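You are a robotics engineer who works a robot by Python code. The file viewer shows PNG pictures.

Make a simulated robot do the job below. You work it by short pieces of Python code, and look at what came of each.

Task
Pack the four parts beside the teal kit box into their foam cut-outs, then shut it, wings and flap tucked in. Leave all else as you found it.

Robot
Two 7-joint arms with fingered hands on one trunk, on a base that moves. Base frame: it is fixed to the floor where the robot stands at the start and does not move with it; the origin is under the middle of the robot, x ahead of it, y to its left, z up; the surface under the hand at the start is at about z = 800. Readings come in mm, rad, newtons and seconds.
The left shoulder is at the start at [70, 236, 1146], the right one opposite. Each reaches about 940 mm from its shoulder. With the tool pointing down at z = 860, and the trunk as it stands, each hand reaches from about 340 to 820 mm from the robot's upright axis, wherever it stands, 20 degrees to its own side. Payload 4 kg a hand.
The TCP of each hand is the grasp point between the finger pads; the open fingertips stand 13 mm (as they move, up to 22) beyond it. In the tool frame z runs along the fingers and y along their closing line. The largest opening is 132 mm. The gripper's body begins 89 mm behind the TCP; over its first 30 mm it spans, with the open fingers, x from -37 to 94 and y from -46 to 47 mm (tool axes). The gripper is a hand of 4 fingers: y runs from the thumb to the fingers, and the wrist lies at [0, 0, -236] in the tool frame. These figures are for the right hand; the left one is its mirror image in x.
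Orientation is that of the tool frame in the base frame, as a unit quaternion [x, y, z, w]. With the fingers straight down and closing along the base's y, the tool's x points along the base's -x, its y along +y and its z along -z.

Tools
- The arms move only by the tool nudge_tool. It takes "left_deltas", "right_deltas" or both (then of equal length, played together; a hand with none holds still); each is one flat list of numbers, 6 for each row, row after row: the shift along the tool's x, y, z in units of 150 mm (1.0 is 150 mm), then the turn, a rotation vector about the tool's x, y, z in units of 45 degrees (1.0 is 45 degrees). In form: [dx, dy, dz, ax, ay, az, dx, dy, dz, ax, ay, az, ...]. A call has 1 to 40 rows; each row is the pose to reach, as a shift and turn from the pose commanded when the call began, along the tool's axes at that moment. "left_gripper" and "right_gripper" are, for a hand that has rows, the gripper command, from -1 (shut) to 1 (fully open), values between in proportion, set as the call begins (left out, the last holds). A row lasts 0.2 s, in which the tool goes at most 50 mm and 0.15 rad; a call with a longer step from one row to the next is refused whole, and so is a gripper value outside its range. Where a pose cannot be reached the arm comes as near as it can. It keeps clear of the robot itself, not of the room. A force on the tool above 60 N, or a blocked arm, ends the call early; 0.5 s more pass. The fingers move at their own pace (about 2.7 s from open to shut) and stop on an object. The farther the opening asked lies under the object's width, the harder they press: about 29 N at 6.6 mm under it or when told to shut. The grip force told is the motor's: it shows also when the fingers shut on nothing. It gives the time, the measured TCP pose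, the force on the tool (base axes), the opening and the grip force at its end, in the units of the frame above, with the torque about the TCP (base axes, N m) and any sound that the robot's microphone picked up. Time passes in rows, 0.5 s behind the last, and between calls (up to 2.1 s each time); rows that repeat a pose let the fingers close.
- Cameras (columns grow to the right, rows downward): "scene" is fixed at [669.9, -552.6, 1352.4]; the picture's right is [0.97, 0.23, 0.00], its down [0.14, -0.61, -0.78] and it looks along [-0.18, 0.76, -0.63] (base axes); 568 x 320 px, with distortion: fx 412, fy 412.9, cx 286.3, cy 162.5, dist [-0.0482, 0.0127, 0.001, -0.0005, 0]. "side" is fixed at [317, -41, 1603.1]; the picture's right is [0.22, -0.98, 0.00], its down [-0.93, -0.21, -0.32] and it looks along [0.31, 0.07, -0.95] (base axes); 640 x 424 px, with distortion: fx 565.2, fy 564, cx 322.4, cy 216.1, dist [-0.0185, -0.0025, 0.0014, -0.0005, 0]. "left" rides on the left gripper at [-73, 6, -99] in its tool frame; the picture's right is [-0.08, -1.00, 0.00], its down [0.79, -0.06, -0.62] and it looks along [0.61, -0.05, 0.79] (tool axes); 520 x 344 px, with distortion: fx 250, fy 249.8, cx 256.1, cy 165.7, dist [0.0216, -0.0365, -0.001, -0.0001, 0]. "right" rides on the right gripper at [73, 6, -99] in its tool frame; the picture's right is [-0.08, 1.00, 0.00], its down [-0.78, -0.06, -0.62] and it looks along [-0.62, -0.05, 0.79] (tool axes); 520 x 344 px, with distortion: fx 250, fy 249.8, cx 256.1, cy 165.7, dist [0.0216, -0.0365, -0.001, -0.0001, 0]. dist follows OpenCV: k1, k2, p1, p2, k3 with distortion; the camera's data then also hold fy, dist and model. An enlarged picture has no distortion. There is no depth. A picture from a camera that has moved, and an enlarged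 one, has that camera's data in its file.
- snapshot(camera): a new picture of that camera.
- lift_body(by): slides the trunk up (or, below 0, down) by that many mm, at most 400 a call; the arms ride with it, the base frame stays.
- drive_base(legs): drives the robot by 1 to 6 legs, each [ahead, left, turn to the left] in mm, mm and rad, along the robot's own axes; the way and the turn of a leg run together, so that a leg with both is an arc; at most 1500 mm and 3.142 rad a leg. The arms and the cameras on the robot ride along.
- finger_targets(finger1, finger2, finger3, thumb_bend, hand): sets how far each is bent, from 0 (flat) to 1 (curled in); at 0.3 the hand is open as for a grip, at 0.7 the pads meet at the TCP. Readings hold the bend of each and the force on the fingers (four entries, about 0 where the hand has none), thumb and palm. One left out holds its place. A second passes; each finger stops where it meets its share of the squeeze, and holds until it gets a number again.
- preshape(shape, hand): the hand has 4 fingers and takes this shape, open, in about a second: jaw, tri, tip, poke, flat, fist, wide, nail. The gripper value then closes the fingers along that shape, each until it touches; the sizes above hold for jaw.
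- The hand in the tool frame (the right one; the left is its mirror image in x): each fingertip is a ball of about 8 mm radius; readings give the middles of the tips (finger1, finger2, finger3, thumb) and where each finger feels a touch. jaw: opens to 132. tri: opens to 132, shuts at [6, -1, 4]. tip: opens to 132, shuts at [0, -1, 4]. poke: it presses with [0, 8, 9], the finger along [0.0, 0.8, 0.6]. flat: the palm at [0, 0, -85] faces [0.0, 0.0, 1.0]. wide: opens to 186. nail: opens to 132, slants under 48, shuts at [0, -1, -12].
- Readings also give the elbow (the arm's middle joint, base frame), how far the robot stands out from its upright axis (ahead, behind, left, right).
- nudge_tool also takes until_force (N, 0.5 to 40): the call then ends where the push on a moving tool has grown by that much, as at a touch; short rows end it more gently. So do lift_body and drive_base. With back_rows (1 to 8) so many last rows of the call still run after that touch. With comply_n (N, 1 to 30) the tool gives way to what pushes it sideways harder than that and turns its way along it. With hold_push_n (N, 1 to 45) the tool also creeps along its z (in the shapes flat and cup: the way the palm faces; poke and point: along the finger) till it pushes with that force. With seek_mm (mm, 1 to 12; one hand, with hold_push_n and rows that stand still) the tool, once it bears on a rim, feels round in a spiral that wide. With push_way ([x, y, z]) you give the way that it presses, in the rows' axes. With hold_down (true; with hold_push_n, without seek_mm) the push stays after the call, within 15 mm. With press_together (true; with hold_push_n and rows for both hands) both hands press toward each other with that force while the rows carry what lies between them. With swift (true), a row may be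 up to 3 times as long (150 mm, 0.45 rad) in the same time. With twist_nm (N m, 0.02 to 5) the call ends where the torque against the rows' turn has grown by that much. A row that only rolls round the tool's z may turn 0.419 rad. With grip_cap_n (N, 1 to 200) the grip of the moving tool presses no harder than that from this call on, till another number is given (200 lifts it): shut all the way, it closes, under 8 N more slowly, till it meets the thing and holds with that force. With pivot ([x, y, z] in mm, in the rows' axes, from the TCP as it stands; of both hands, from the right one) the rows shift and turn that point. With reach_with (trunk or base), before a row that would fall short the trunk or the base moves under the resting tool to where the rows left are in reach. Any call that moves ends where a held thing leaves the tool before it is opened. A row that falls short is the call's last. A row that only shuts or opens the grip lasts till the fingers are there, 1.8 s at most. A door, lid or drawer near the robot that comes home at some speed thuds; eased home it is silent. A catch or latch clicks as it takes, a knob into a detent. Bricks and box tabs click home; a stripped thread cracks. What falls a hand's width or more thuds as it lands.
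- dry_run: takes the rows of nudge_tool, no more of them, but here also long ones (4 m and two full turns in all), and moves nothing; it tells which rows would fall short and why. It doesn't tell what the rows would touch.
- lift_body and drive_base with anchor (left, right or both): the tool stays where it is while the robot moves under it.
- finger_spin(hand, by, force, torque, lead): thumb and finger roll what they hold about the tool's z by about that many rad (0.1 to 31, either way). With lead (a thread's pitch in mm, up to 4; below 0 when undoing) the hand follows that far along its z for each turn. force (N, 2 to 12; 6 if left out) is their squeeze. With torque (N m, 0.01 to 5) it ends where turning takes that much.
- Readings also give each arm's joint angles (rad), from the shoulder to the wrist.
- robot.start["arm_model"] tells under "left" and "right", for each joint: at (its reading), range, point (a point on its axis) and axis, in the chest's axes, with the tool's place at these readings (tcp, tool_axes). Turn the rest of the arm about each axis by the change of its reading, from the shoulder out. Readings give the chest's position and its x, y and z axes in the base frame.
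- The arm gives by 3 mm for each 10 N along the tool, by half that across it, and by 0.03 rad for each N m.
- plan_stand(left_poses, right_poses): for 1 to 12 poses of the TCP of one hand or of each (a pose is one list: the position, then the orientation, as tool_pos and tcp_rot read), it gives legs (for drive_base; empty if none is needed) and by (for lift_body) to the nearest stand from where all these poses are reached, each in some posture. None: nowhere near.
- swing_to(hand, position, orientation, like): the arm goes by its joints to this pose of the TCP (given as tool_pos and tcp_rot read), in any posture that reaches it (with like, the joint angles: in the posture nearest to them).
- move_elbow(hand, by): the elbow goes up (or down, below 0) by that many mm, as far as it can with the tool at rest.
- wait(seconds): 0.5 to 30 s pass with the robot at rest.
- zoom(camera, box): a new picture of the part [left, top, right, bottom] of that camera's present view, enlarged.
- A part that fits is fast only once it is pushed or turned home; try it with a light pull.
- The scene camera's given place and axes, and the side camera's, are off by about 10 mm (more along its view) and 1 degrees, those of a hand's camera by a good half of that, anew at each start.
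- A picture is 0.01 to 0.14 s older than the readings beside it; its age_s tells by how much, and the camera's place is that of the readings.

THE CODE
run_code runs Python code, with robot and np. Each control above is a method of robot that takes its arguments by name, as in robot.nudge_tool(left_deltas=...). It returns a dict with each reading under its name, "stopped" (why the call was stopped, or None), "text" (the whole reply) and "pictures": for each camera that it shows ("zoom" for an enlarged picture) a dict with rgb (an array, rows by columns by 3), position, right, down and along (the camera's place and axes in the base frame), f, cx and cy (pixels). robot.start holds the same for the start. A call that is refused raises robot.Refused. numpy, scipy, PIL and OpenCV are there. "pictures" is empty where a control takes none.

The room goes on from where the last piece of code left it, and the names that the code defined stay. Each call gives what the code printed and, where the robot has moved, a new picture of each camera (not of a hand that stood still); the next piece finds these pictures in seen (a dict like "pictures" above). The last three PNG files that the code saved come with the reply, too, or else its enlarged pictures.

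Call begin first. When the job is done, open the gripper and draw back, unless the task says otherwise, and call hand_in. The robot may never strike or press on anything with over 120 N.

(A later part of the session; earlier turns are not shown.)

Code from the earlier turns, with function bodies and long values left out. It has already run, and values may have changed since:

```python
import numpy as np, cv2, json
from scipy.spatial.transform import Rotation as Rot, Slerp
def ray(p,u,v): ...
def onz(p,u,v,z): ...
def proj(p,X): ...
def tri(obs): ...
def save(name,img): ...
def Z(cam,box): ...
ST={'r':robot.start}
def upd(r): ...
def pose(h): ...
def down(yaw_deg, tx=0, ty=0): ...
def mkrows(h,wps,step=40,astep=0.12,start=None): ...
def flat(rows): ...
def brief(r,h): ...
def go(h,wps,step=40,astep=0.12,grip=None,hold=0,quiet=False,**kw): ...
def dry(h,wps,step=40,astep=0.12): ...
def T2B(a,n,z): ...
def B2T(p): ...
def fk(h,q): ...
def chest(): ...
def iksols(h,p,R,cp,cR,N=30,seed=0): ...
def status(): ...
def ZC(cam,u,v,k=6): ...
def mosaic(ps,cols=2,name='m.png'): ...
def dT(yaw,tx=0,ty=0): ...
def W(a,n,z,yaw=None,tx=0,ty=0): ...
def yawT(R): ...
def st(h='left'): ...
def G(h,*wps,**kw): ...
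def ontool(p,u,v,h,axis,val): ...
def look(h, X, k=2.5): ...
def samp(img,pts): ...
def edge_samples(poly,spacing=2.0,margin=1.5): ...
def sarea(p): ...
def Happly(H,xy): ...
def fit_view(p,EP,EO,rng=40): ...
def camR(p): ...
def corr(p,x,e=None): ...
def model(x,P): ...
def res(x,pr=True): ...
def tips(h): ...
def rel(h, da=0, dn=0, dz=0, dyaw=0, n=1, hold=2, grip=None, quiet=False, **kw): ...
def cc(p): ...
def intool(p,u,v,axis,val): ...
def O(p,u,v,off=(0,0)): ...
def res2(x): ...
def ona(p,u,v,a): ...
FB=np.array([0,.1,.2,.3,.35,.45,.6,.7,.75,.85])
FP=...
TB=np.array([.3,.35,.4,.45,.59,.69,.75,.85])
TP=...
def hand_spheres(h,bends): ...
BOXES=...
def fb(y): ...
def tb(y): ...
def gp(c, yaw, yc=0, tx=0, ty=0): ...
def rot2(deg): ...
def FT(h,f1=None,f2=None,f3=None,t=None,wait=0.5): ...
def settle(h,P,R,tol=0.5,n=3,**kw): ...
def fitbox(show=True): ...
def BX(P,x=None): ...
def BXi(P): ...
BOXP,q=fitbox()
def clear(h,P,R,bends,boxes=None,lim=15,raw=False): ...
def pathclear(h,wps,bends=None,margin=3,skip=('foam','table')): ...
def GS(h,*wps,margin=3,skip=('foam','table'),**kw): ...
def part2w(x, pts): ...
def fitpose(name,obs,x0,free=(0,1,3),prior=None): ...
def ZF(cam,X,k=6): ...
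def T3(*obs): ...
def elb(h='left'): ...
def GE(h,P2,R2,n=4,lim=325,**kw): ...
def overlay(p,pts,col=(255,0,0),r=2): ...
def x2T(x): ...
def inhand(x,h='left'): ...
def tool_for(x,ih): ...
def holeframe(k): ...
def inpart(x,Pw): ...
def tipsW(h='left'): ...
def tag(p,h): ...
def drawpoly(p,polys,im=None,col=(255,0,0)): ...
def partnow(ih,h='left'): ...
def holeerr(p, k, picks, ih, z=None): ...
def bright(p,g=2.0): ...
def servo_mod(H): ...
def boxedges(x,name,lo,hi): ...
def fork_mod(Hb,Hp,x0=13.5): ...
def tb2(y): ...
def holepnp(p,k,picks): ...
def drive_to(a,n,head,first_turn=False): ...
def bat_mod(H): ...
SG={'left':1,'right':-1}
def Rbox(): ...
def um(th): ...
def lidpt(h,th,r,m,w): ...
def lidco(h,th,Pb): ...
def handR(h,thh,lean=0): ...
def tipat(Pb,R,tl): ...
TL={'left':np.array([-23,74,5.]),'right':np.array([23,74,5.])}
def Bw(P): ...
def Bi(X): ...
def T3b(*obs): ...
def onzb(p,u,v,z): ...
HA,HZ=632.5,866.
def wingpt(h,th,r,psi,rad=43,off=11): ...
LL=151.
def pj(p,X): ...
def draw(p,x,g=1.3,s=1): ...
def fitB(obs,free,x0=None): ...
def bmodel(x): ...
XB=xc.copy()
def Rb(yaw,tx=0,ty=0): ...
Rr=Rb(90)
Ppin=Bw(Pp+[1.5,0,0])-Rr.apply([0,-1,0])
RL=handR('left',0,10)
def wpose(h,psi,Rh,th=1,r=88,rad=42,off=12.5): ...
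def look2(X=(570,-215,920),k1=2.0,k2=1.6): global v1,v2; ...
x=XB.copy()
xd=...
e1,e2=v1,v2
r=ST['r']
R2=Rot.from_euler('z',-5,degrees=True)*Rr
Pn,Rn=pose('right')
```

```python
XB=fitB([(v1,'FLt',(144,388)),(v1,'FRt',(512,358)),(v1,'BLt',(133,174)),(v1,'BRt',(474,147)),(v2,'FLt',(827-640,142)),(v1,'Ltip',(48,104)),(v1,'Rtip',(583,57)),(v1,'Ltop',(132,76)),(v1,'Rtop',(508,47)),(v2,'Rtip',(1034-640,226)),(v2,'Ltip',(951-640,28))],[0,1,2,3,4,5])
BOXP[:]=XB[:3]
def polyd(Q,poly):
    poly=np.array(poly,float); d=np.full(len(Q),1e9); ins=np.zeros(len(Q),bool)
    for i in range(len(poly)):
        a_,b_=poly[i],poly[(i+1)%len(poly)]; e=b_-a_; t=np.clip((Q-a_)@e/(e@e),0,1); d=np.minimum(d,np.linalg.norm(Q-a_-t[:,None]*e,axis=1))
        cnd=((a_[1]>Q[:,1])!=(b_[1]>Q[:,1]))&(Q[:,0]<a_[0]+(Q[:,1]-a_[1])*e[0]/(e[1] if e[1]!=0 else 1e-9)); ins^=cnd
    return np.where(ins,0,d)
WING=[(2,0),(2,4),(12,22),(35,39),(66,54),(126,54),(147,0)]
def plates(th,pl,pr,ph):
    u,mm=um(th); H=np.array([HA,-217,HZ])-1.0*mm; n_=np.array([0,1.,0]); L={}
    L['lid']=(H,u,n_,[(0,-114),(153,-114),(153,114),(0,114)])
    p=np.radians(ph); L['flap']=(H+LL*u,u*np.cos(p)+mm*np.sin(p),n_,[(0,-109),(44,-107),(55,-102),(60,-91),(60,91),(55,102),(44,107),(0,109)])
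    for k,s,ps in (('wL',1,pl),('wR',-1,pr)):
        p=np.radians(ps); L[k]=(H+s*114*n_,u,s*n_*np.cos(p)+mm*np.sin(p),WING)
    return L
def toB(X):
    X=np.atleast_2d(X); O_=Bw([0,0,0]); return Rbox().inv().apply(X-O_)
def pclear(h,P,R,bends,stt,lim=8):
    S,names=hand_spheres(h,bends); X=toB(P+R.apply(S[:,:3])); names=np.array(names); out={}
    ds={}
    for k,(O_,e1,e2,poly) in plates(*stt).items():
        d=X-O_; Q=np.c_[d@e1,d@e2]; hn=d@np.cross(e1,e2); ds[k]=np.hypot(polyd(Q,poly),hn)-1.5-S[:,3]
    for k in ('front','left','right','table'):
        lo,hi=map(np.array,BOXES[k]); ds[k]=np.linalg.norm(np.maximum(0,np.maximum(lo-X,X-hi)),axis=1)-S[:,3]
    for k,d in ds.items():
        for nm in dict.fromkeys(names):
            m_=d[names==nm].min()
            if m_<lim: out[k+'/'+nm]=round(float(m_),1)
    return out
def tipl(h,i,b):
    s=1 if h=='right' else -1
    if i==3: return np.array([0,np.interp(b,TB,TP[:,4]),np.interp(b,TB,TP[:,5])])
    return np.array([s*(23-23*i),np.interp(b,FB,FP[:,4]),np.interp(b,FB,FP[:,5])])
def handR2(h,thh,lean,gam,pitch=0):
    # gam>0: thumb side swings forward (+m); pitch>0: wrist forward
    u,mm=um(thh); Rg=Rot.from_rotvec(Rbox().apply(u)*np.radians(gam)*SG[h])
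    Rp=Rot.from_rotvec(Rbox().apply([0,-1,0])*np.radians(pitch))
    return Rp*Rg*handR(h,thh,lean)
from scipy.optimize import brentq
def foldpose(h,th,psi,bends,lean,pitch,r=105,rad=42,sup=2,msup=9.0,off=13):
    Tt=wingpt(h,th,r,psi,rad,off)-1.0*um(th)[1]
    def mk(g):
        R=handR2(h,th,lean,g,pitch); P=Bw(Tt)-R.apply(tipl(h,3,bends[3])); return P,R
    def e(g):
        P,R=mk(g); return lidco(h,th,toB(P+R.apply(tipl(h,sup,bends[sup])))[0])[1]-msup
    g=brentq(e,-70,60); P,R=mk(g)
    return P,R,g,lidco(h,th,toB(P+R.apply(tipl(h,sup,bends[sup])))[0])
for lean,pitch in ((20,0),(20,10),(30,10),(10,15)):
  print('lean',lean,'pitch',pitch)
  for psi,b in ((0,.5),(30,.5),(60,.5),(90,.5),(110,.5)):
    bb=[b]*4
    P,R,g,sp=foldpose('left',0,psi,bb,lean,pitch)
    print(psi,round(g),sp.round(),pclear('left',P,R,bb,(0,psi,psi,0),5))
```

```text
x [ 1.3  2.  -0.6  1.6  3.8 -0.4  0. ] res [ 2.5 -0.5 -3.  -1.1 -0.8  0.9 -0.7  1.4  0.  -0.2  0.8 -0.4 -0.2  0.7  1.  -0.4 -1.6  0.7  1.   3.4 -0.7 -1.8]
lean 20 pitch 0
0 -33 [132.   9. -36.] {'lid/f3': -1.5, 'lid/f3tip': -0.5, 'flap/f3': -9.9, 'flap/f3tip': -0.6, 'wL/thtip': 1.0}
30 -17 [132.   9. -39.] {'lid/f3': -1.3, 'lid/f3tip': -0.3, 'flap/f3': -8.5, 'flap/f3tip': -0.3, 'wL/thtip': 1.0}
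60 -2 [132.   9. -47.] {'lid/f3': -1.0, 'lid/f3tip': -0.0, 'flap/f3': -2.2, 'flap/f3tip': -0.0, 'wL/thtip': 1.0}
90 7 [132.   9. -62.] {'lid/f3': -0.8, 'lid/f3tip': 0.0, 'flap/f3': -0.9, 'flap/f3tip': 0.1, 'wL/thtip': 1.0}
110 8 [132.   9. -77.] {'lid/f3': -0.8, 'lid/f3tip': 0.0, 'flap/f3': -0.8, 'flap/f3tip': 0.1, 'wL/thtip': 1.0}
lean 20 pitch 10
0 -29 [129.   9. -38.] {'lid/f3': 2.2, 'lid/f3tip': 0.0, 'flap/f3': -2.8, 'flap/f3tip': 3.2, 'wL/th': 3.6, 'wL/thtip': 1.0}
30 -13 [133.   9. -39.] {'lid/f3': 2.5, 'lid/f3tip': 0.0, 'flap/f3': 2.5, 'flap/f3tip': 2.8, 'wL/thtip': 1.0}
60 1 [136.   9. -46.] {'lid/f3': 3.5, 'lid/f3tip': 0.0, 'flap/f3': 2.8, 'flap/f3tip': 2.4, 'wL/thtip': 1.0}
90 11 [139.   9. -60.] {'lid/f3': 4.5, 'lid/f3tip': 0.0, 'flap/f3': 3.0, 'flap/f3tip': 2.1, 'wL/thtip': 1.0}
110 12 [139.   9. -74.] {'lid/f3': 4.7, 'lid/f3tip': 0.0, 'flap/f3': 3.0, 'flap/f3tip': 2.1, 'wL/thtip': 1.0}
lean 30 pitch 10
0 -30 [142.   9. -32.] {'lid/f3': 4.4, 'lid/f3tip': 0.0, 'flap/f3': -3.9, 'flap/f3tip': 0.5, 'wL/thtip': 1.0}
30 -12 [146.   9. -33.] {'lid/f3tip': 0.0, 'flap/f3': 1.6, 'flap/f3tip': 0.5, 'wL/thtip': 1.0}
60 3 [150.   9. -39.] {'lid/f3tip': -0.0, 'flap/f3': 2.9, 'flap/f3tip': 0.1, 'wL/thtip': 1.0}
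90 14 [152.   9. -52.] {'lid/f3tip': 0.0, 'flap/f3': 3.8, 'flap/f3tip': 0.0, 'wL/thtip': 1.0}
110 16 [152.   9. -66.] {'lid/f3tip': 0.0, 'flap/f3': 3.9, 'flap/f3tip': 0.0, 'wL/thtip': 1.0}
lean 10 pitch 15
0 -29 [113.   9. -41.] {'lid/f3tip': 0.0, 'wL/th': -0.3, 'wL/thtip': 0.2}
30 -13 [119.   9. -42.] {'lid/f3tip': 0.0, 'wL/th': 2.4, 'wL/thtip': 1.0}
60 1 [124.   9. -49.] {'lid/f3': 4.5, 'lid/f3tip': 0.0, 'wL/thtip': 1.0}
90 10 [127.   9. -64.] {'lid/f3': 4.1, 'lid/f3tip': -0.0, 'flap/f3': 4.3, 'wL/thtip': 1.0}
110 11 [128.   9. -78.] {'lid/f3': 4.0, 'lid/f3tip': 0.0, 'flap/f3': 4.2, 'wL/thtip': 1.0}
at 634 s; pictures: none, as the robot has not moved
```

```python
bb=[.5]*4
for lean,pitch in ((8,18),(12,18),(12,22)):
  print('lean',lean,'pitch',pitch)
  for psi in (0,30,60,90,110):
    P,R,g,sp=foldpose('left',1,psi,bb,lean,pitch,r=110)
    print(psi,round(g),sp.round(),pclear('left',P,R,bb,(1,psi,psi,0),4))
  P,R,g,sp=foldpose('left',1,0,bb,lean,pitch,r=110,msup=15,off=19)
  for d in (0,30,60,90,120):
    print('  appr',d,round(g),pclear('left',P+Rbox().apply(um(1+0)[0])*d,R,bb,(1,0,0,0),4))
```

```text
lean 8 pitch 18
0 -30 [114.   9. -41.] {'lid/f3tip': 0.0, 'wL/th': -1.3, 'wL/thtip': -1.1}
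30 -13 [121.   9. -43.] {'lid/f3tip': 0.0, 'wL/th': 1.4, 'wL/thtip': 1.0}
60 1 [128.   9. -50.] {'lid/f3tip': -0.0, 'wL/thtip': 1.0}
90 10 [132.   9. -64.] {'lid/f3tip': -0.0, 'wL/thtip': 1.0}
110 12 [132.   9. -78.] {'lid/f3tip': -0.0, 'wL/thtip': 1.0}
  appr 0 -39 {}
  appr 30 -39 {}
  appr 60 -39 {}
  appr 90 -39 {}
  appr 120 -39 {}
lean 12 pitch 18
0 -29 [120.   9. -41.] {'lid/f3tip': -0.0, 'wL/th': -0.5, 'wL/thtip': -0.4}
30 -12 [127.   9. -42.] {'lid/f3tip': 0.0, 'wL/th': 2.3, 'wL/thtip': 1.0}
60 2 [134.   9. -48.] {'lid/f3tip': 0.0, 'wL/thtip': 1.0}
90 12 [138.   9. -62.] {'lid/f3tip': 0.0, 'flap/f3tip': 3.5, 'wL/thtip': 1.0}
110 13 [138.   9. -76.] {'lid/f3tip': 0.0, 'flap/f3tip': 3.4, 'wL/thtip': 1.0}
  appr 0 -38 {}
  appr 30 -38 {}
  appr 60 -38 {}
  appr 90 -38 {}
  appr 120 -38 {}
lean 12 pitch 22
0 -28 [118.   9. -41.] {'lid/f3tip': 0.0, 'wL/th': -2.1, 'wL/thtip': -1.8}
30 -11 [127.   9. -42.] {'lid/f3tip': 0.0, 'wL/th': 1.0, 'wL/thtip': 1.0}
60 4 [136.   9. -48.] {'lid/f3tip': -0.0, 'wL/thtip': 1.0}
90 13 [141.   9. -61.] {'lid/f3tip': -0.0, 'flap/f3tip': 3.1, 'wL/thtip': 1.0}
110 15 [141.   9. -75.] {'lid/f3tip': 0.0, 'flap/f3tip': 2.8, 'wL/thtip': 1.0}
  appr 0 -37 {}
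  appr 30 -37 {}
  appr 60 -37 {}
  appr 90 -37 {}
  appr 120 -37 {}
at 634 s; pictures: none, as the robot has not moved
```

```python
LEAN,PITCH=8,18
uu=Rbox().apply(um(1)[0])
AP={h:foldpose(h,1,0,bb,LEAN,PITCH,r=110,msup=16,off=20)[:2] for h in ('left','right')}
for h in AP: print(h,B2T(AP[h][0]).round(),round(yawT(AP[h][1])), dry(h,[(AP[h][0]+uu*130,AP[h][1]),AP[h],foldpose(h,1,110,bb,LEAN,PITCH,r=110)[:2]])['text'][:100]) if h=='right' else None
G('right',(AP['right'][0]+uu*135,AP['right'][1]),grip=0.0)
Pn,Rn=pose('left')
G('left',(Pn+np.array(T2B(6,0,40)),Rn),(Pn+np.array(T2B(6,0,165)),Rn),grip=0.0)
GE('left',AP['left'][0]+uu*135,AP['left'][1],n=2)
status(); print(ST['r']['left_bend'],ST['r']['right_bend'])
```

```text
every row is in reach
right fingertips at the last pose, as now bent (base frame): [[627.0, -57.0, 981.0], [649.0, -55.0, 989.0], [670.0, -53.0, 996.0], [659.0, -123.0, 977.0]]
right [ 624. -340.  977.] 40 every row is in reach
right fingertips at the last pose, as now bent (base frame): [[627.0, -57.0, 9
right tcpT [ 622.603 -340.984 1111.2  ] yaw 40.2 zT [ 0.239  0.107 -0.965] elbowT [ 360.076 -592.677 1450.4  ] q [1.983, 0.517, -1.936, 1.651, -1.18, 0.168, 0.433] F [ 0.288 -0.409  0.3  ] w 65.1 g 0.1 stop None
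left tcpT [ 676.443   15.002 1113.4  ] yaw 180.7 zT [ 0.005 -0.168 -0.986] elbowT [ 384.861  145.703 1437.8  ] q [1.939, 0.428, -2.077, 1.052, -1.321, 0.593, 0.653] F [ 0.221  0.033 -0.4  ] w 65.8 g 0.0 stop None
left tcpT [ 623.93   -90.957 1111.7  ] yaw 138.6 zT [ 0.241 -0.11  -0.964] elbowT [ 368.274  164.551 1465.6  ] q [2.037, 0.485, -2.014, 1.667, -1.112, 0.199, 0.478] F [-1.013  0.119  0.9  ] w 65.9 g 0.1 stop None
base [66.0, -195.5, 0.306] T [   2.357 -206.327    0.   ] chest [68.0, -192.5, 1333.8] out [670.0, 288.0, 452.0, 461.0]
left tcpT [ 623.93   -90.957 1111.7  ] elbowT [ 368.274  164.551 1465.6  ] q [2.037, 0.485, -2.014, 1.667, -1.112, 0.199, 0.478]
right tcpT [ 621.742 -340.073 1110.3  ] elbowT [ 358.975 -589.27  1449.7  ] q [1.981, 0.517, -1.936, 1.651, -1.178, 0.166, 0.433]
[0.5, 0.5, 0.5, 0.5] [0.5, 0.5, 0.5, 0.5]
at 642 s; pictures: scene, right, left, side
```

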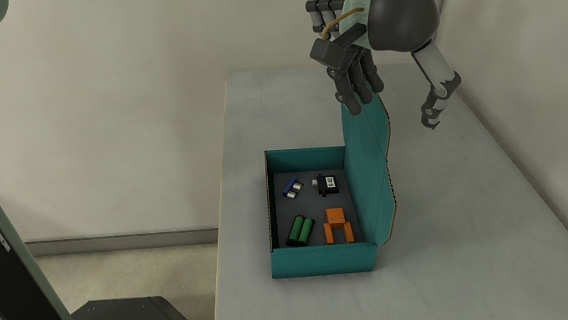

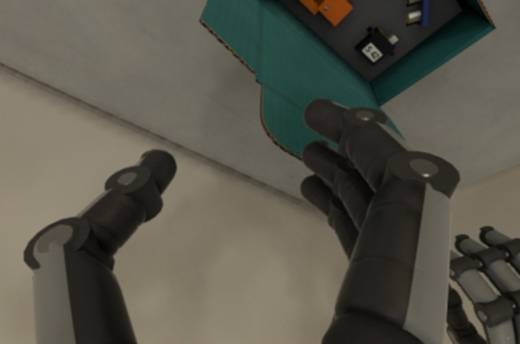

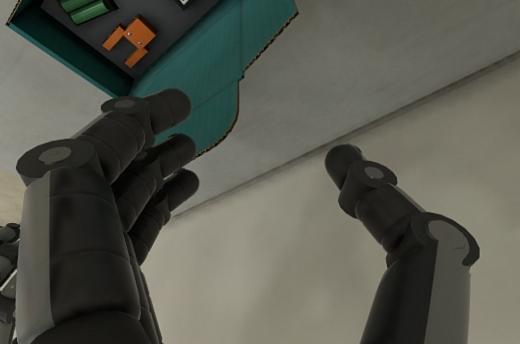

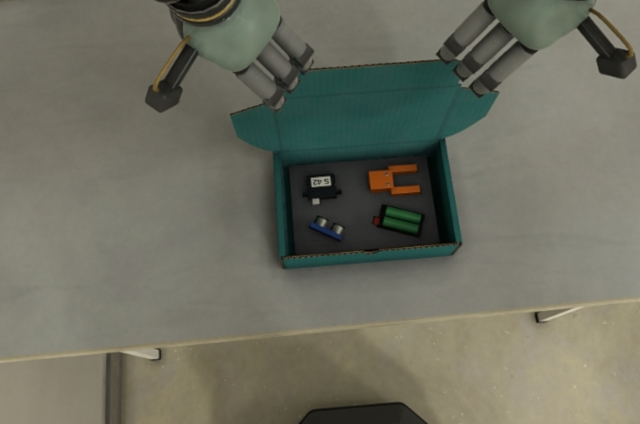

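```python
CMD={}
def sync(): 
    for h in ('left','right'): CMD[h]=pose(h)
def go2(paths,step=10,astep=0.06,hold=2,grips=None,**kw):
    # paths: dict hand-> list of (P,R), equal lengths
    hs=list(paths); rows={h:[] for h in hs}; prev={h:CMD[h] for h in hs}
    for i in range(len(paths[hs[0]])):
        n=1
        for h in hs:
            P,R=paths[h][i]; n=max(n,int(np.ceil(max(np.linalg.norm(P-prev[h][0])/step,(R*prev[h][1].inv()).magnitude()/astep)-1e-6)))
        for h in hs:
            P,R=paths[h][i]; Pa,Ra=prev[h]; P0,R0=CMD[h]; rv=(R*Ra.inv()).as_rotvec()
            for k in range(1,n+1):
                t=k/n; Pk=Pa+(P-Pa)*t; Rk=Rot.from_rotvec(rv*t)*Ra
                rows[h].append(np.r_[R0.inv().apply(Pk-P0)/150,(R0.inv()*Rk).as_rotvec()/(np.pi/4)])
            prev[h]=(P,R)
    args={}
    for h in hs:
        rr=rows[h]+[rows[h][-1]]*hold
        assert len(rr)<=40,len(rr)
        args[h+'_deltas']=[float(v) for v in np.array(rr).ravel()]
        if grips and h in grips: args[h+'_gripper']=grips[h]
    r=robot.nudge_tool(**args,**kw); upd(r)
    for h in hs:
        if r['stopped']: CMD[h]=pose(h)
        else: CMD[h]=prev[h]
        P,R=pose(h)
        print(h,'err',Rbox().inv().apply(P-prev[h][0]).round(1),round(np.degrees((R*prev[h][1].inv()).magnitude()),1),'Fbox',Rbox().inv().apply(r[h+'_force']).round(1),'ff',r[h+'_finger forces'],'bend',r[h+'_bend'],'elb',B2T(r[h+'_elbow']).round())
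    if r['stopped']: print('STOP',r['stopped'])
    for l in r['text'].split('\n'):
        if 'sound' in l.lower() or 'short' in l.lower() or 'click' in l.lower(): print(l[:300])
    return r
HS=('left','right')
sync()
go2({h:[(AP[h][0]+uu*70,AP[h][1])] for h in HS},step=15)
go2({h:[AP[h]] for h in HS},step=10)
look2(); mosaic([draw(v1,XB),draw(v2,XB)],name='m.png')
```

```text
left err [-1.3  0.2  0.6] 0.3 Fbox [0.4 0.2 1. ] ff [0.1, 0.1, 0.0, 0.0, 0.0, 0.1] bend [0.5, 0.5, 0.5, 0.5] elb [ 383.  163. 1434.]
right err [ 0.2 -0.6  0.7] 0.4 Fbox [ 0.2 -0.6 -0.1] ff [0.0, 0.0, 0.0, 0.0, 0.0, 0.0] bend [0.5, 0.5, 0.5, 0.5] elb [ 372. -589. 1423.]
left err [-1.3  2.1 -0.9] 0.1 Fbox [-0.3 -0.2 -0.1] ff [0.1, 0.1, 0.0, 0.0, 0.0, 0.1] bend [0.5, 0.5, 0.5, 0.5] elb [ 393.  153. 1396.]
right err [-0.1 -0.2  1.4] 0.4 Fbox [ 0.1  0.1 -0.4] ff [0.0, 0.0, 0.0, 0.0, 0.0, 0.0] bend [0.5, 0.5, 0.5, 0.5] elb [ 383. -584. 1379.]
at 645 s; pictures: scene, right, left, side, m.png
```

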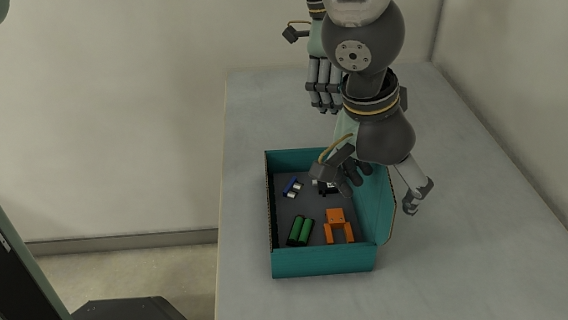

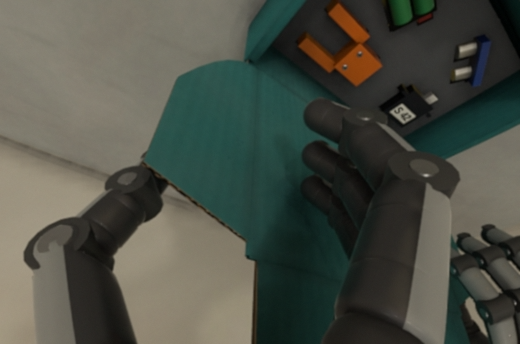

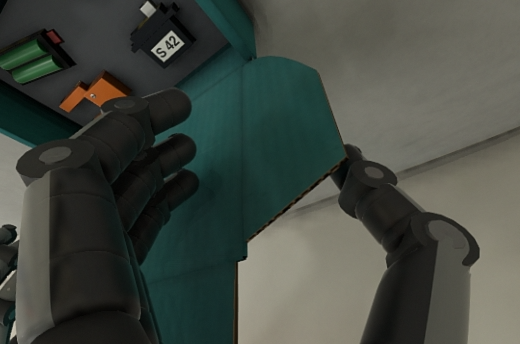

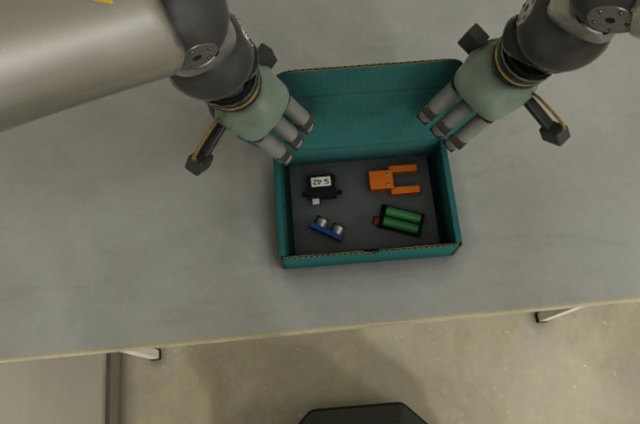

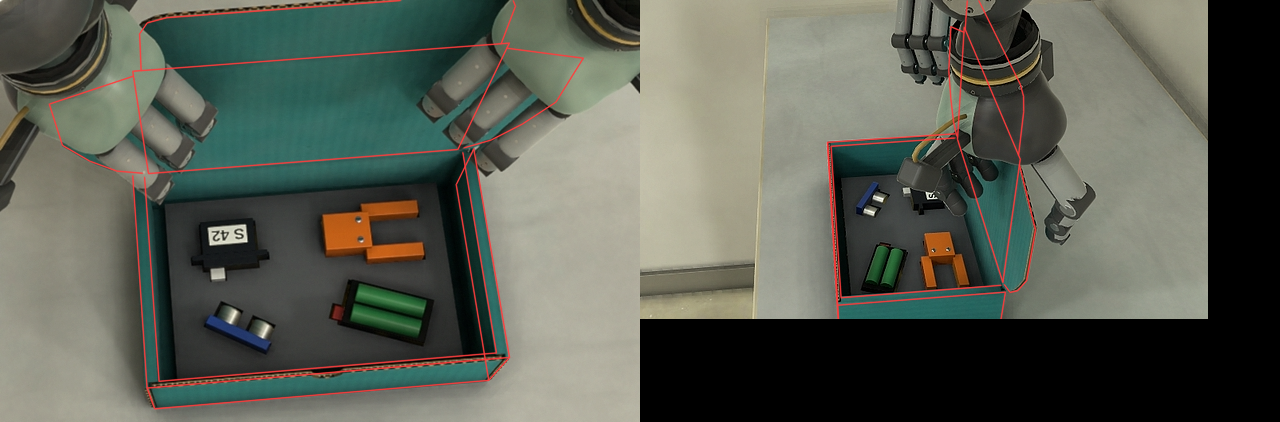

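```python
def fp(h,psi,rad=40,**k): return foldpose(h,1,psi,bb,LEAN,PITCH,r=108,rad=rad,**k)[:2]
go2({h:[fp(h,psi) for psi in (0,10,20,30,40)] for h in HS},step=3,astep=0.025,hold=3)
look2(); x=XB.copy(); x[4:6]=40; mosaic([draw(v1,x),draw(v2,x)],name='m.png')
```

```text
left err [0.5 0.2 0.4] 0.4 Fbox [ 0.3  1.3 -0.4] ff [0.0, 0.0, 2.1, 0.0, 2.3, 0.0] bend [0.5, 0.5, 0.5, 0.5] elb [ 385.  176. 1377.]
right err [-1.2 -0.9  1.4] 0.9 Fbox [-0.4 -0.9 -2. ] ff [0.1, 0.1, 3.4, 0.0, 2.4, 0.1] bend [0.5, 0.5, 0.5, 0.5] elb [ 375. -605. 1367.]
at 651 s; pictures: scene, right, left, side, m.png
```

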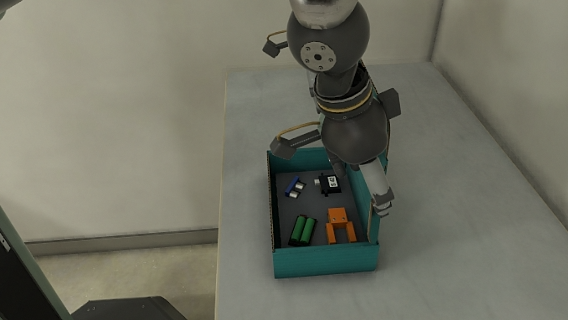

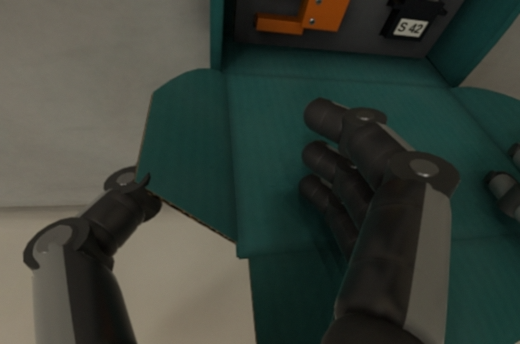

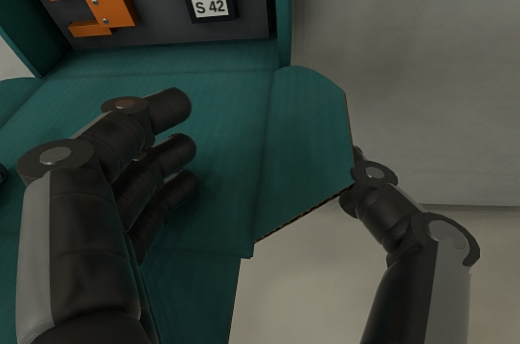

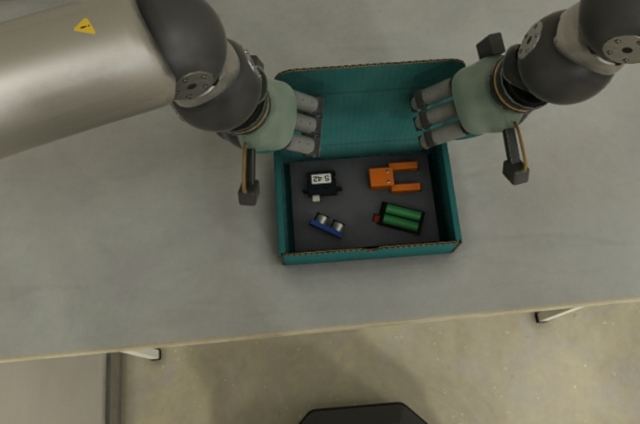

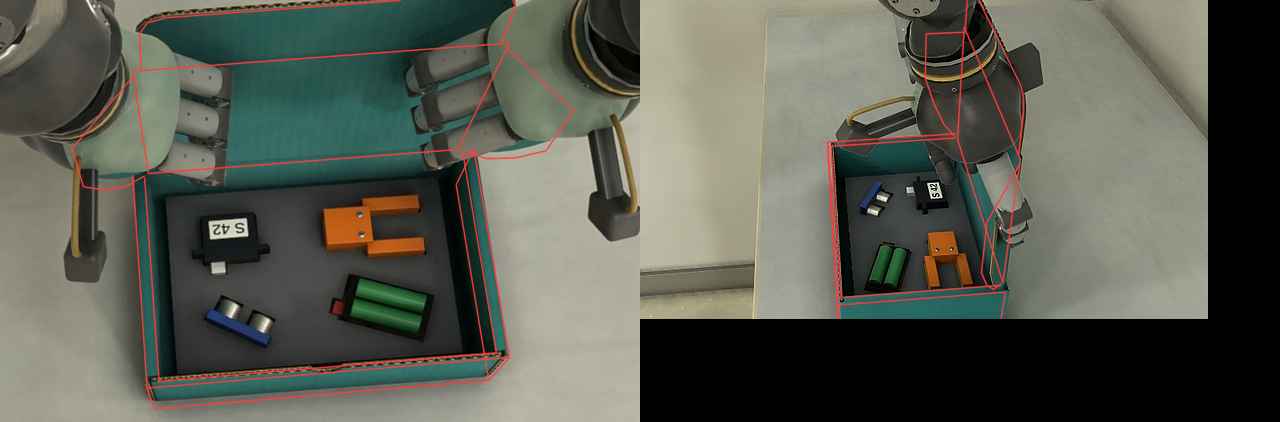

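```python
go2({h:[fp(h,psi,rad) for psi,rad in ((50,39),(60,38),(70,37),(80,37))] for h in HS},step=3,astep=0.025,hold=3)
look2(); x=XB.copy(); x[4:6]=80; mosaic([draw(v1,x),draw(v2,x)],name='m.png')
```

```text
left err [0.1 1.2 0.7] 0.2 Fbox [ 0.   2.1 -1.3] ff [0.0, 0.0, 0.2, 0.0, 2.7, 0.0] bend [0.5, 0.5, 0.5, 0.51] elb [ 391.  170. 1374.]
right err [-1.1 -0.7 -0.1] 0.5 Fbox [ 0.3 -2.6 -0.5] ff [0.0, 0.0, 0.5, 0.0, 2.8, 0.1] bend [0.5, 0.5, 0.49, 0.5] elb [ 378. -598. 1354.]
at 654 s; pictures: scene, right, left, side, m.png
```

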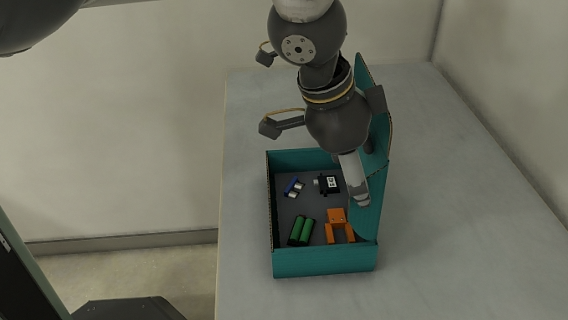

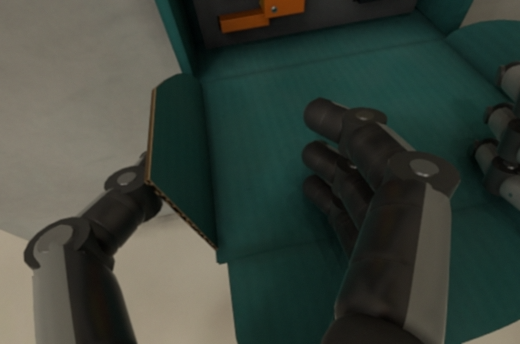

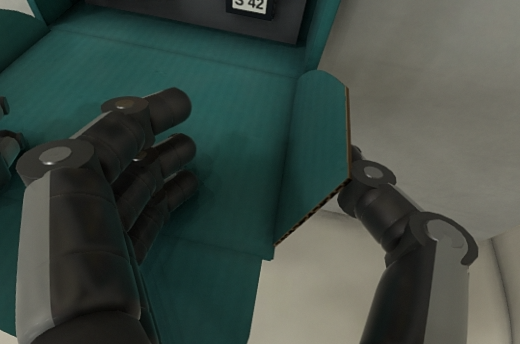

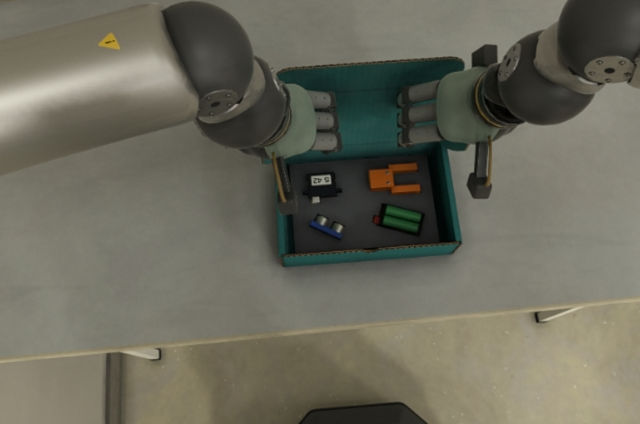

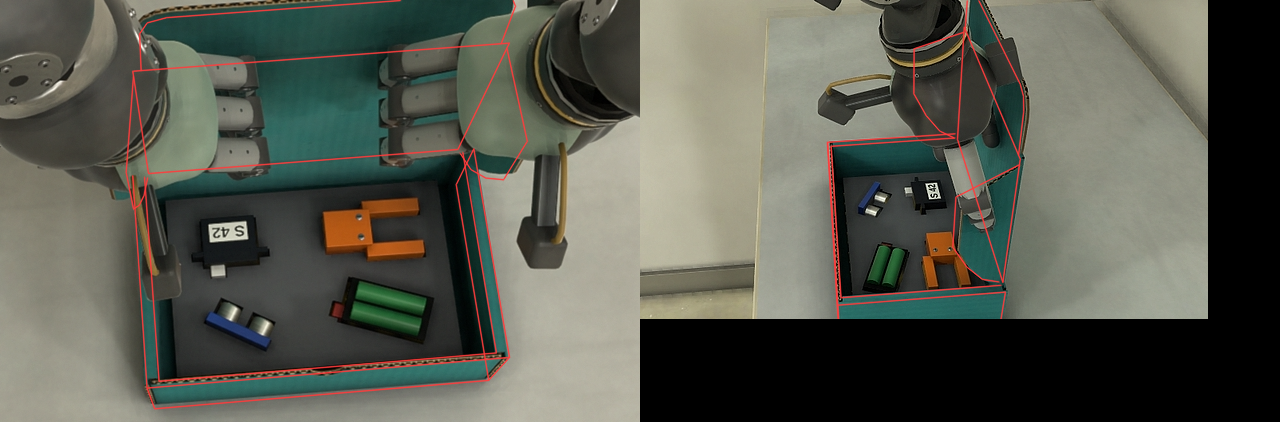

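```python
go2({h:[fp(h,psi,rad) for psi,rad in ((90,38),(98,39),(105,40))] for h in HS},step=3,astep=0.025,hold=3)
look2(); s1,s2=v1,v2
hl1={h:ST['r']['pictures'][h] for h in HS if h in ST['r']['pictures']}
go2({h:[fp(h,psi,rad,msup=13) for psi,rad in ((95,40),(80,40),(65,40))] for h in HS},step=4,astep=0.025,hold=3)
look2(); x=XB.copy(); x[4:6]=105; x2=XB.copy(); x2[4:6]=85
mosaic([draw(s1,x),draw(s2,x),draw(v1,x2),draw(v2,x2)],name='m.png')
```

```text
left err [0.8 1.9 0.3] 0.1 Fbox [-0.1  2.6 -0.4] ff [0.0, 0.0, 1.0, 0.1, 2.2, 0.0] bend [0.5, 0.5, 0.5, 0.5] elb [ 395.  159. 1374.]
right err [-0.8 -1.7  2. ] 0.1 Fbox [ 0.7 -2.5 -0.1] ff [0.1, 0.1, 0.1, 0.0, 2.1, 0.1] bend [0.5, 0.5, 0.5, 0.5] elb [ 385. -586. 1356.]
left err [ 1.7 -0.2  0. ] 0.5 Fbox [ 0.3 -0.6  1.6] ff [0.1, 0.1, 0.0, 0.1, 0.0, 0.0] bend [0.5, 0.5, 0.5, 0.5] elb [ 391.  173. 1372.]
right err [ 0.3 -0.5  0.1] 0.5 Fbox [0.1 0.2 0.8] ff [0.0, 0.1, 0.1, 0.1, 0.0, 0.0] bend [0.5, 0.5, 0.5, 0.5] elb [ 377. -602. 1358.]
at 659 s; pictures: scene, right, left, side, m.png
```

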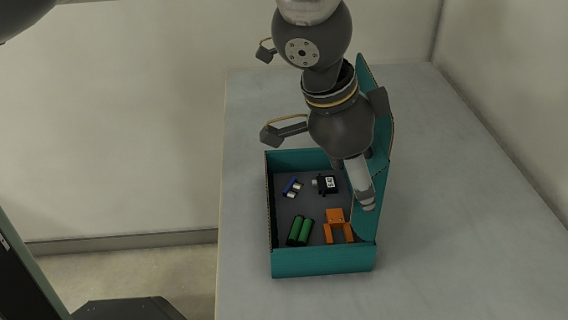

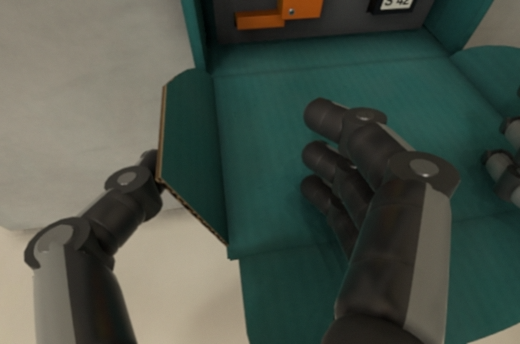

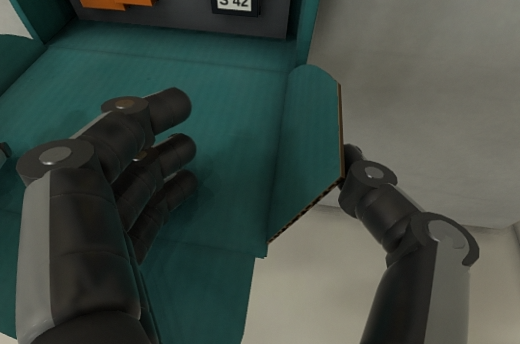

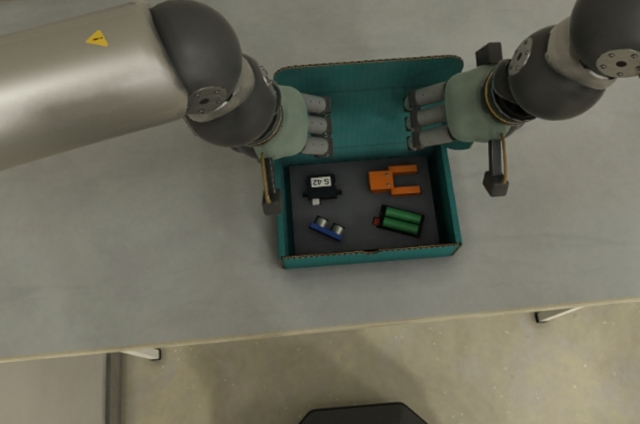

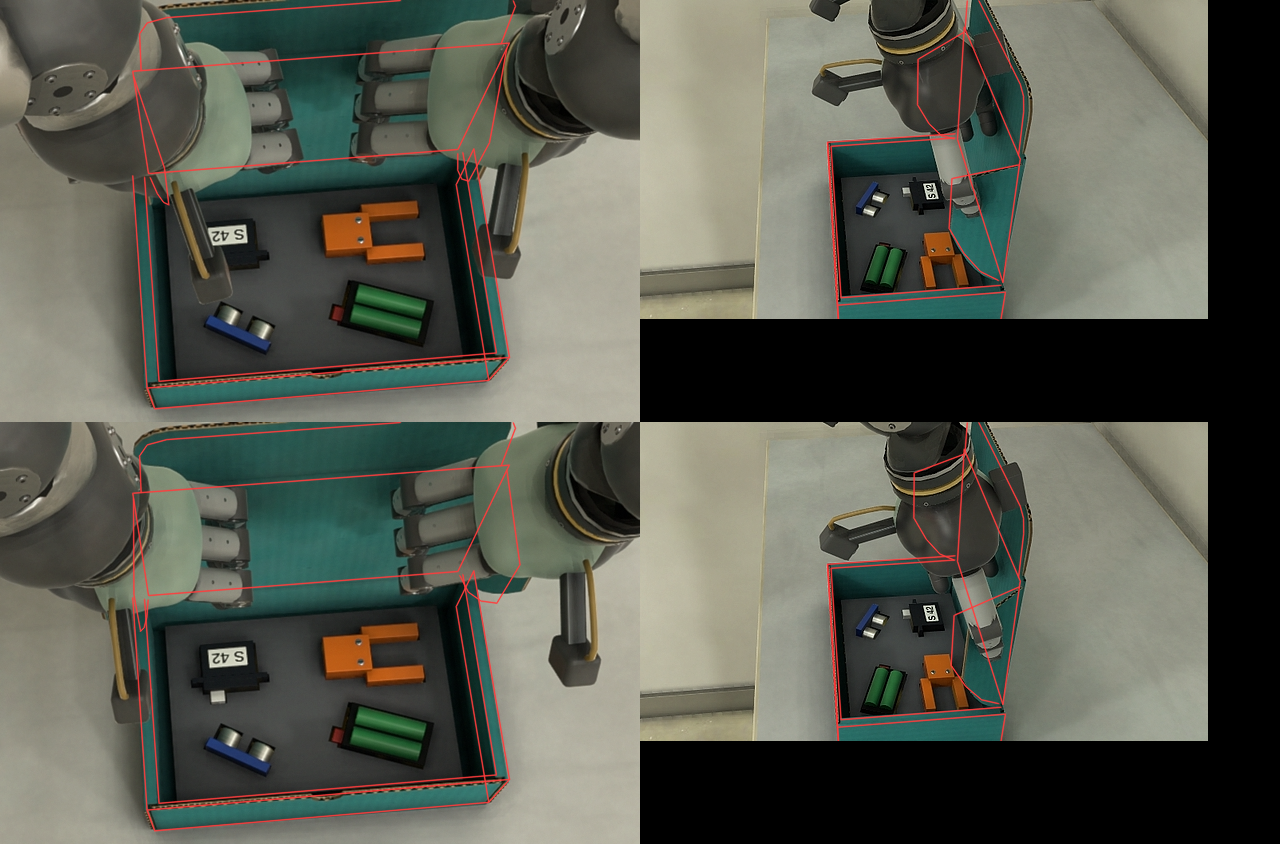

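```python
hl=look('left',Bw(lidpt('left',0,90,20,0)),1.5)
hr=look('right',Bw(lidpt('right',0,90,20,0)),1.5)
x=XB.copy(); x[3]=0; x[4:6]=74
v3=ZF('scene',T2B(600,-340,950),4)
try: im=draw(hr,x)
except Exception as e: print(e); im=bright(hr,1.5)
mosaic([draw(hl,x,1.6),im,draw(v3,x,1.5)],name='m.png'); print(hl['rgb'].shape)
```

```text
(347, 520, 3)
at 659 s; pictures: m.png
```

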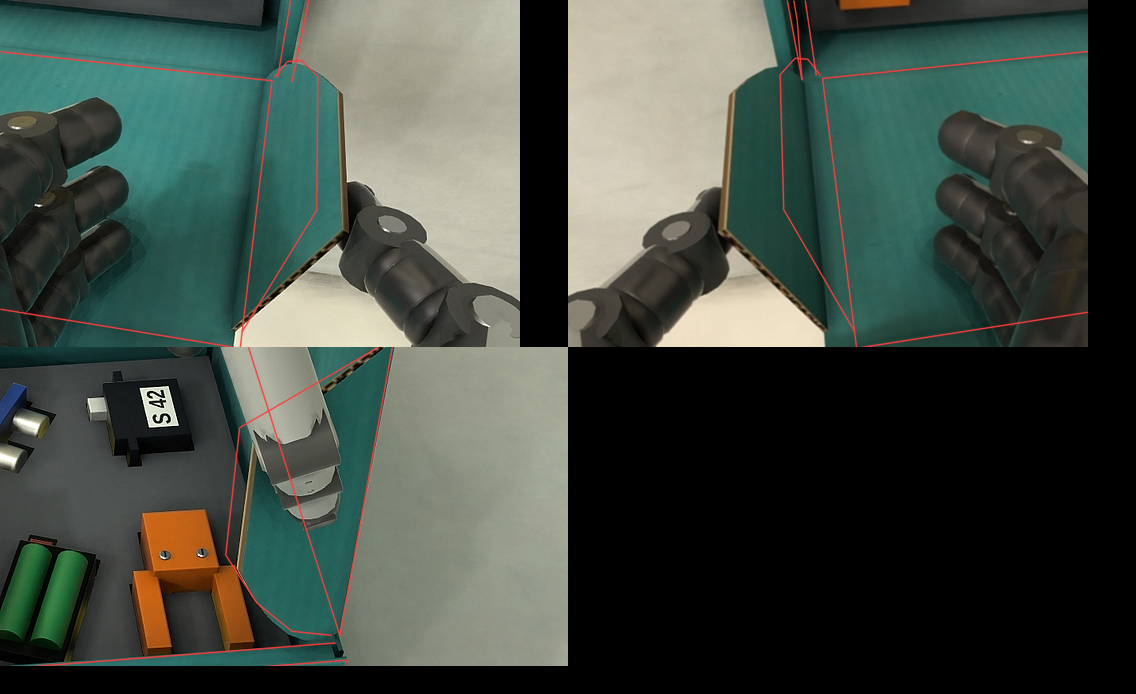

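```python
x1=fitB([(hl,'Ltip',(345,231)),(hl,'Lknee',(341,94)),(hl,'Ltop',(234,329))],[3,4],x)
go2({h:[fp(h,psi,rad,msup=15) for psi,rad in ((45,42),)] for h in HS},step=4,astep=0.025,hold=2)
robot.wait(seconds=6)
hl=look('left',Bw(lidpt('left',0,90,20,0)),1.5)
hr=look('right',Bw(lidpt('right',0,90,20,0)),1.5)
x=x1.copy(); x[5]=x[4]
v3=ZF('scene',T2B(600,-340,950),4)
mosaic([draw(hl,x,1.6),draw(hr,x,1.6),draw(v3,x,1.5)],name='m.png')
```

```text
x [ 1.3  2.  -0.6 -1.3 62.6 74.   0. ] res [ 0.5 -0.2 -0.1 -0.7  7.1  4.6]
left err [-1.1  1.   0.7] 0.3 Fbox [-0.1 -0.1 -0.3] ff [0.0, 0.1, 0.0, 0.1, 0.0, 0.1] bend [0.5, 0.5, 0.5, 0.5] elb [ 386.  176. 1381.]
right err [0.5 0.6 2.7] 0.2 Fbox [-0.  -0.1  0.2] ff [0.0, 0.0, 0.1, 0.0, 0.1, 0.0] bend [0.5, 0.5, 0.5, 0.5] elb [ 375. -608. 1363.]
at 667 s; pictures: scene, right, left, side, m.png
```

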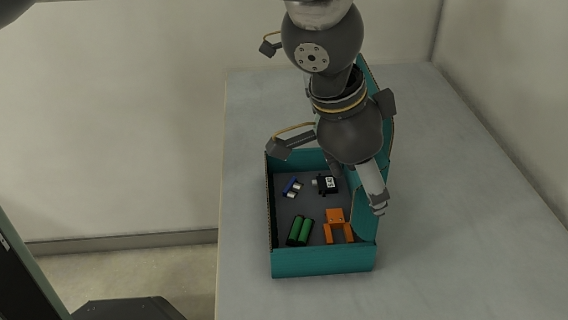

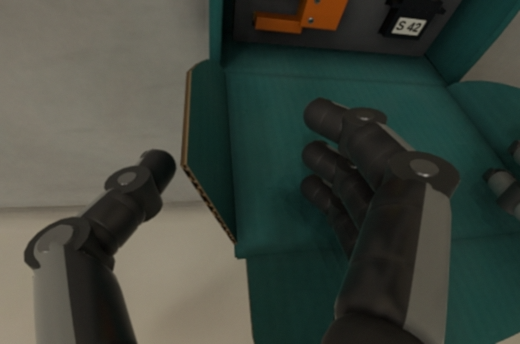

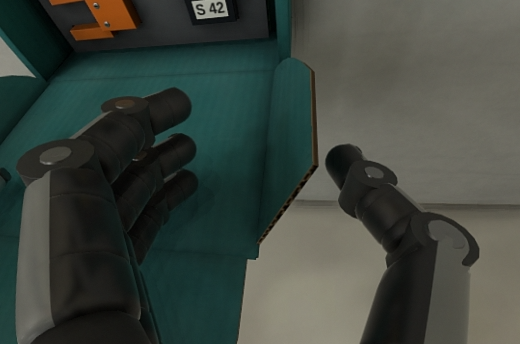

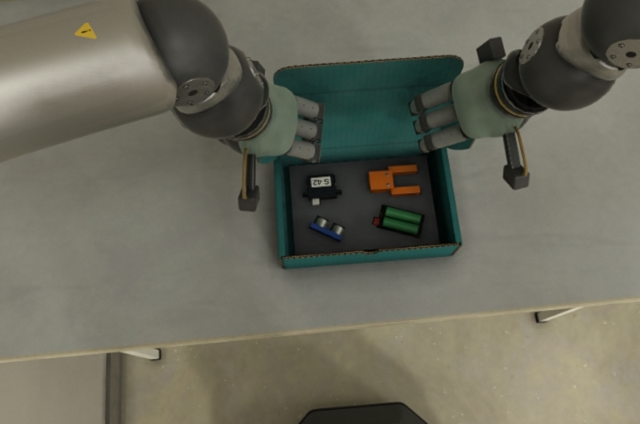

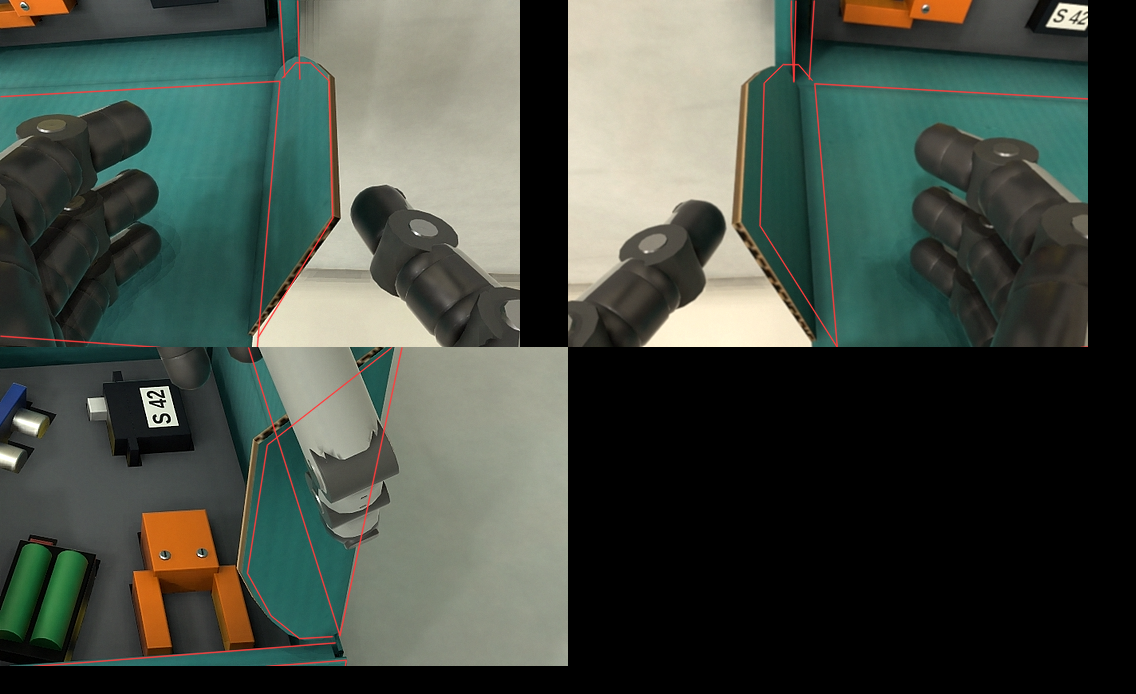

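```python
def handgap(pl,pr,bl,br):
    Sl,_=hand_spheres('left',bl); Sr,_=hand_spheres('right',br)
    A=pl[0]+pl[1].apply(Sl[:,:3]); B=pr[0]+pr[1].apply(Sr[:,:3])
    return round(float((np.linalg.norm(A[:,None]-B[None],axis=2)-Sl[:,3:4]-Sr[:,3][None]).min()),1)
for bb2 in ([.6,.6,.6,.5],[.6,.6,.6,.56]):
  for psi,rad in ((45,42),(65,38),(90,38),(110,40),(130,42),(138,42)):
    o={h:foldpose(h,0.5,psi,bb2,LEAN,PITCH,r=106,rad=rad,msup=10) for h in HS}
    P,R,g,sp=o['left']
    print(psi,round(g),sp.round(),pclear('left',P,R,bb2,(0.5,max(psi,65),psi,0),6),handgap(o['left'],o['right'],bb2,bb2))
```

```text
45 -9 [118.  10. -29.] {'lid/f3tip': 1.0} 121.7
65 -1 [120.  10. -38.] {'lid/f3tip': 1.0, 'wL/th': 5.9, 'wL/thtip': 1.0} 103.7
90 7 [123.  10. -49.] {'lid/f3': 5.0, 'lid/f3tip': 1.0, 'wL/thtip': 1.0} 70.5
110 11 [125.  10. -61.] {'lid/f3': 4.4, 'lid/f3tip': 1.0, 'flap/f3': 5.9, 'wL/thtip': 1.0} 40.2
130 10 [124.  10. -77.] {'lid/f3': 4.6, 'lid/f3tip': 1.0, 'wL/thtip': 1.0} 9.5
138 7 [123.  10. -85.] {'lid/f3': 5.0, 'lid/f3tip': 1.0, 'wL/thtip': 1.0} -0.4
45 -11 [116.  10. -20.] {'lid/f3tip': 1.0} 140.2
65 -2 [119.  10. -28.] {'lid/f3tip': 1.0, 'wL/thtip': 1.0} 122.8
90 8 [122.  10. -39.] {'lid/f3': 4.9, 'lid/f3tip': 1.0, 'wL/thtip': 1.0} 89.5
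110 13 [123.  10. -50.] {'lid/f3': 4.2, 'lid/f3tip': 1.0, 'wL/thtip': 1.0} 58.9
130 11 [123.  10. -67.] {'lid/f3': 4.4, 'lid/f3tip': 1.0, 'wL/thtip': 1.0} 28.3
138 8 [122.  10. -74.] {'lid/f3': 4.9, 'lid/f3tip': 1.0, 'wL/thtip': 1.0} 18.6
at 667 s; pictures: none, as the robot has not moved
```

```python
bb=[.585]*4
def fp(h,psi,rad=40,**k): return foldpose(h,0.5,psi,bb,LEAN,PITCH,r=106,rad=rad,**k)[:2]
go2({h:[fp(h,45,42,msup=13)] for h in HS},step=4,astep=0.025,hold=5,grips={'left':-0.425,'right':-0.425})
go2({h:[fp(h,psi,rad,msup=10) for psi,rad in ((65,38),(80,36),(95,36),(108,38),(118,39))] for h in HS},step=3,astep=0.025,hold=3)
look2(); x=XB.copy(); x[3]=0;x[4:6]=116; mosaic([draw(v1,x),draw(v2,x)],name='m.png')
```

```text
left err [-0.3 -0.3  0.1] 0.4 Fbox [ 0.6 -0.3 -0.6] ff [0.0, 0.0, 0.0, 0.1, 0.0, 0.0] bend [0.59, 0.59, 0.59, 0.59] elb [ 384.  183. 1383.]
right err [ 0.3 -1.3  1.5] 0.3 Fbox [-0.   0.9 -0.7] ff [0.0, 0.1, 0.0, 0.1, 0.1, 0.1] bend [0.59, 0.59, 0.59, 0.59] elb [ 367. -614. 1365.]
left err [-0.1  2.   0.8] 0.3 Fbox [-0.3  3.3 -0.7] ff [0.0, 0.0, 0.3, 0.0, 2.3, 0.0] bend [0.59, 0.59, 0.58, 0.58] elb [ 398.  165. 1370.]
right err [-1.1 -0.4  0.7] 0.3 Fbox [ 0.2 -3.4 -0.3] ff [0.0, 0.0, 0.0, 0.1, 2.3, 0.0] bend [0.59, 0.59, 0.59, 0.58] elb [ 383. -590. 1351.]
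at 675 s; pictures: scene, right, left, side, m.png
```

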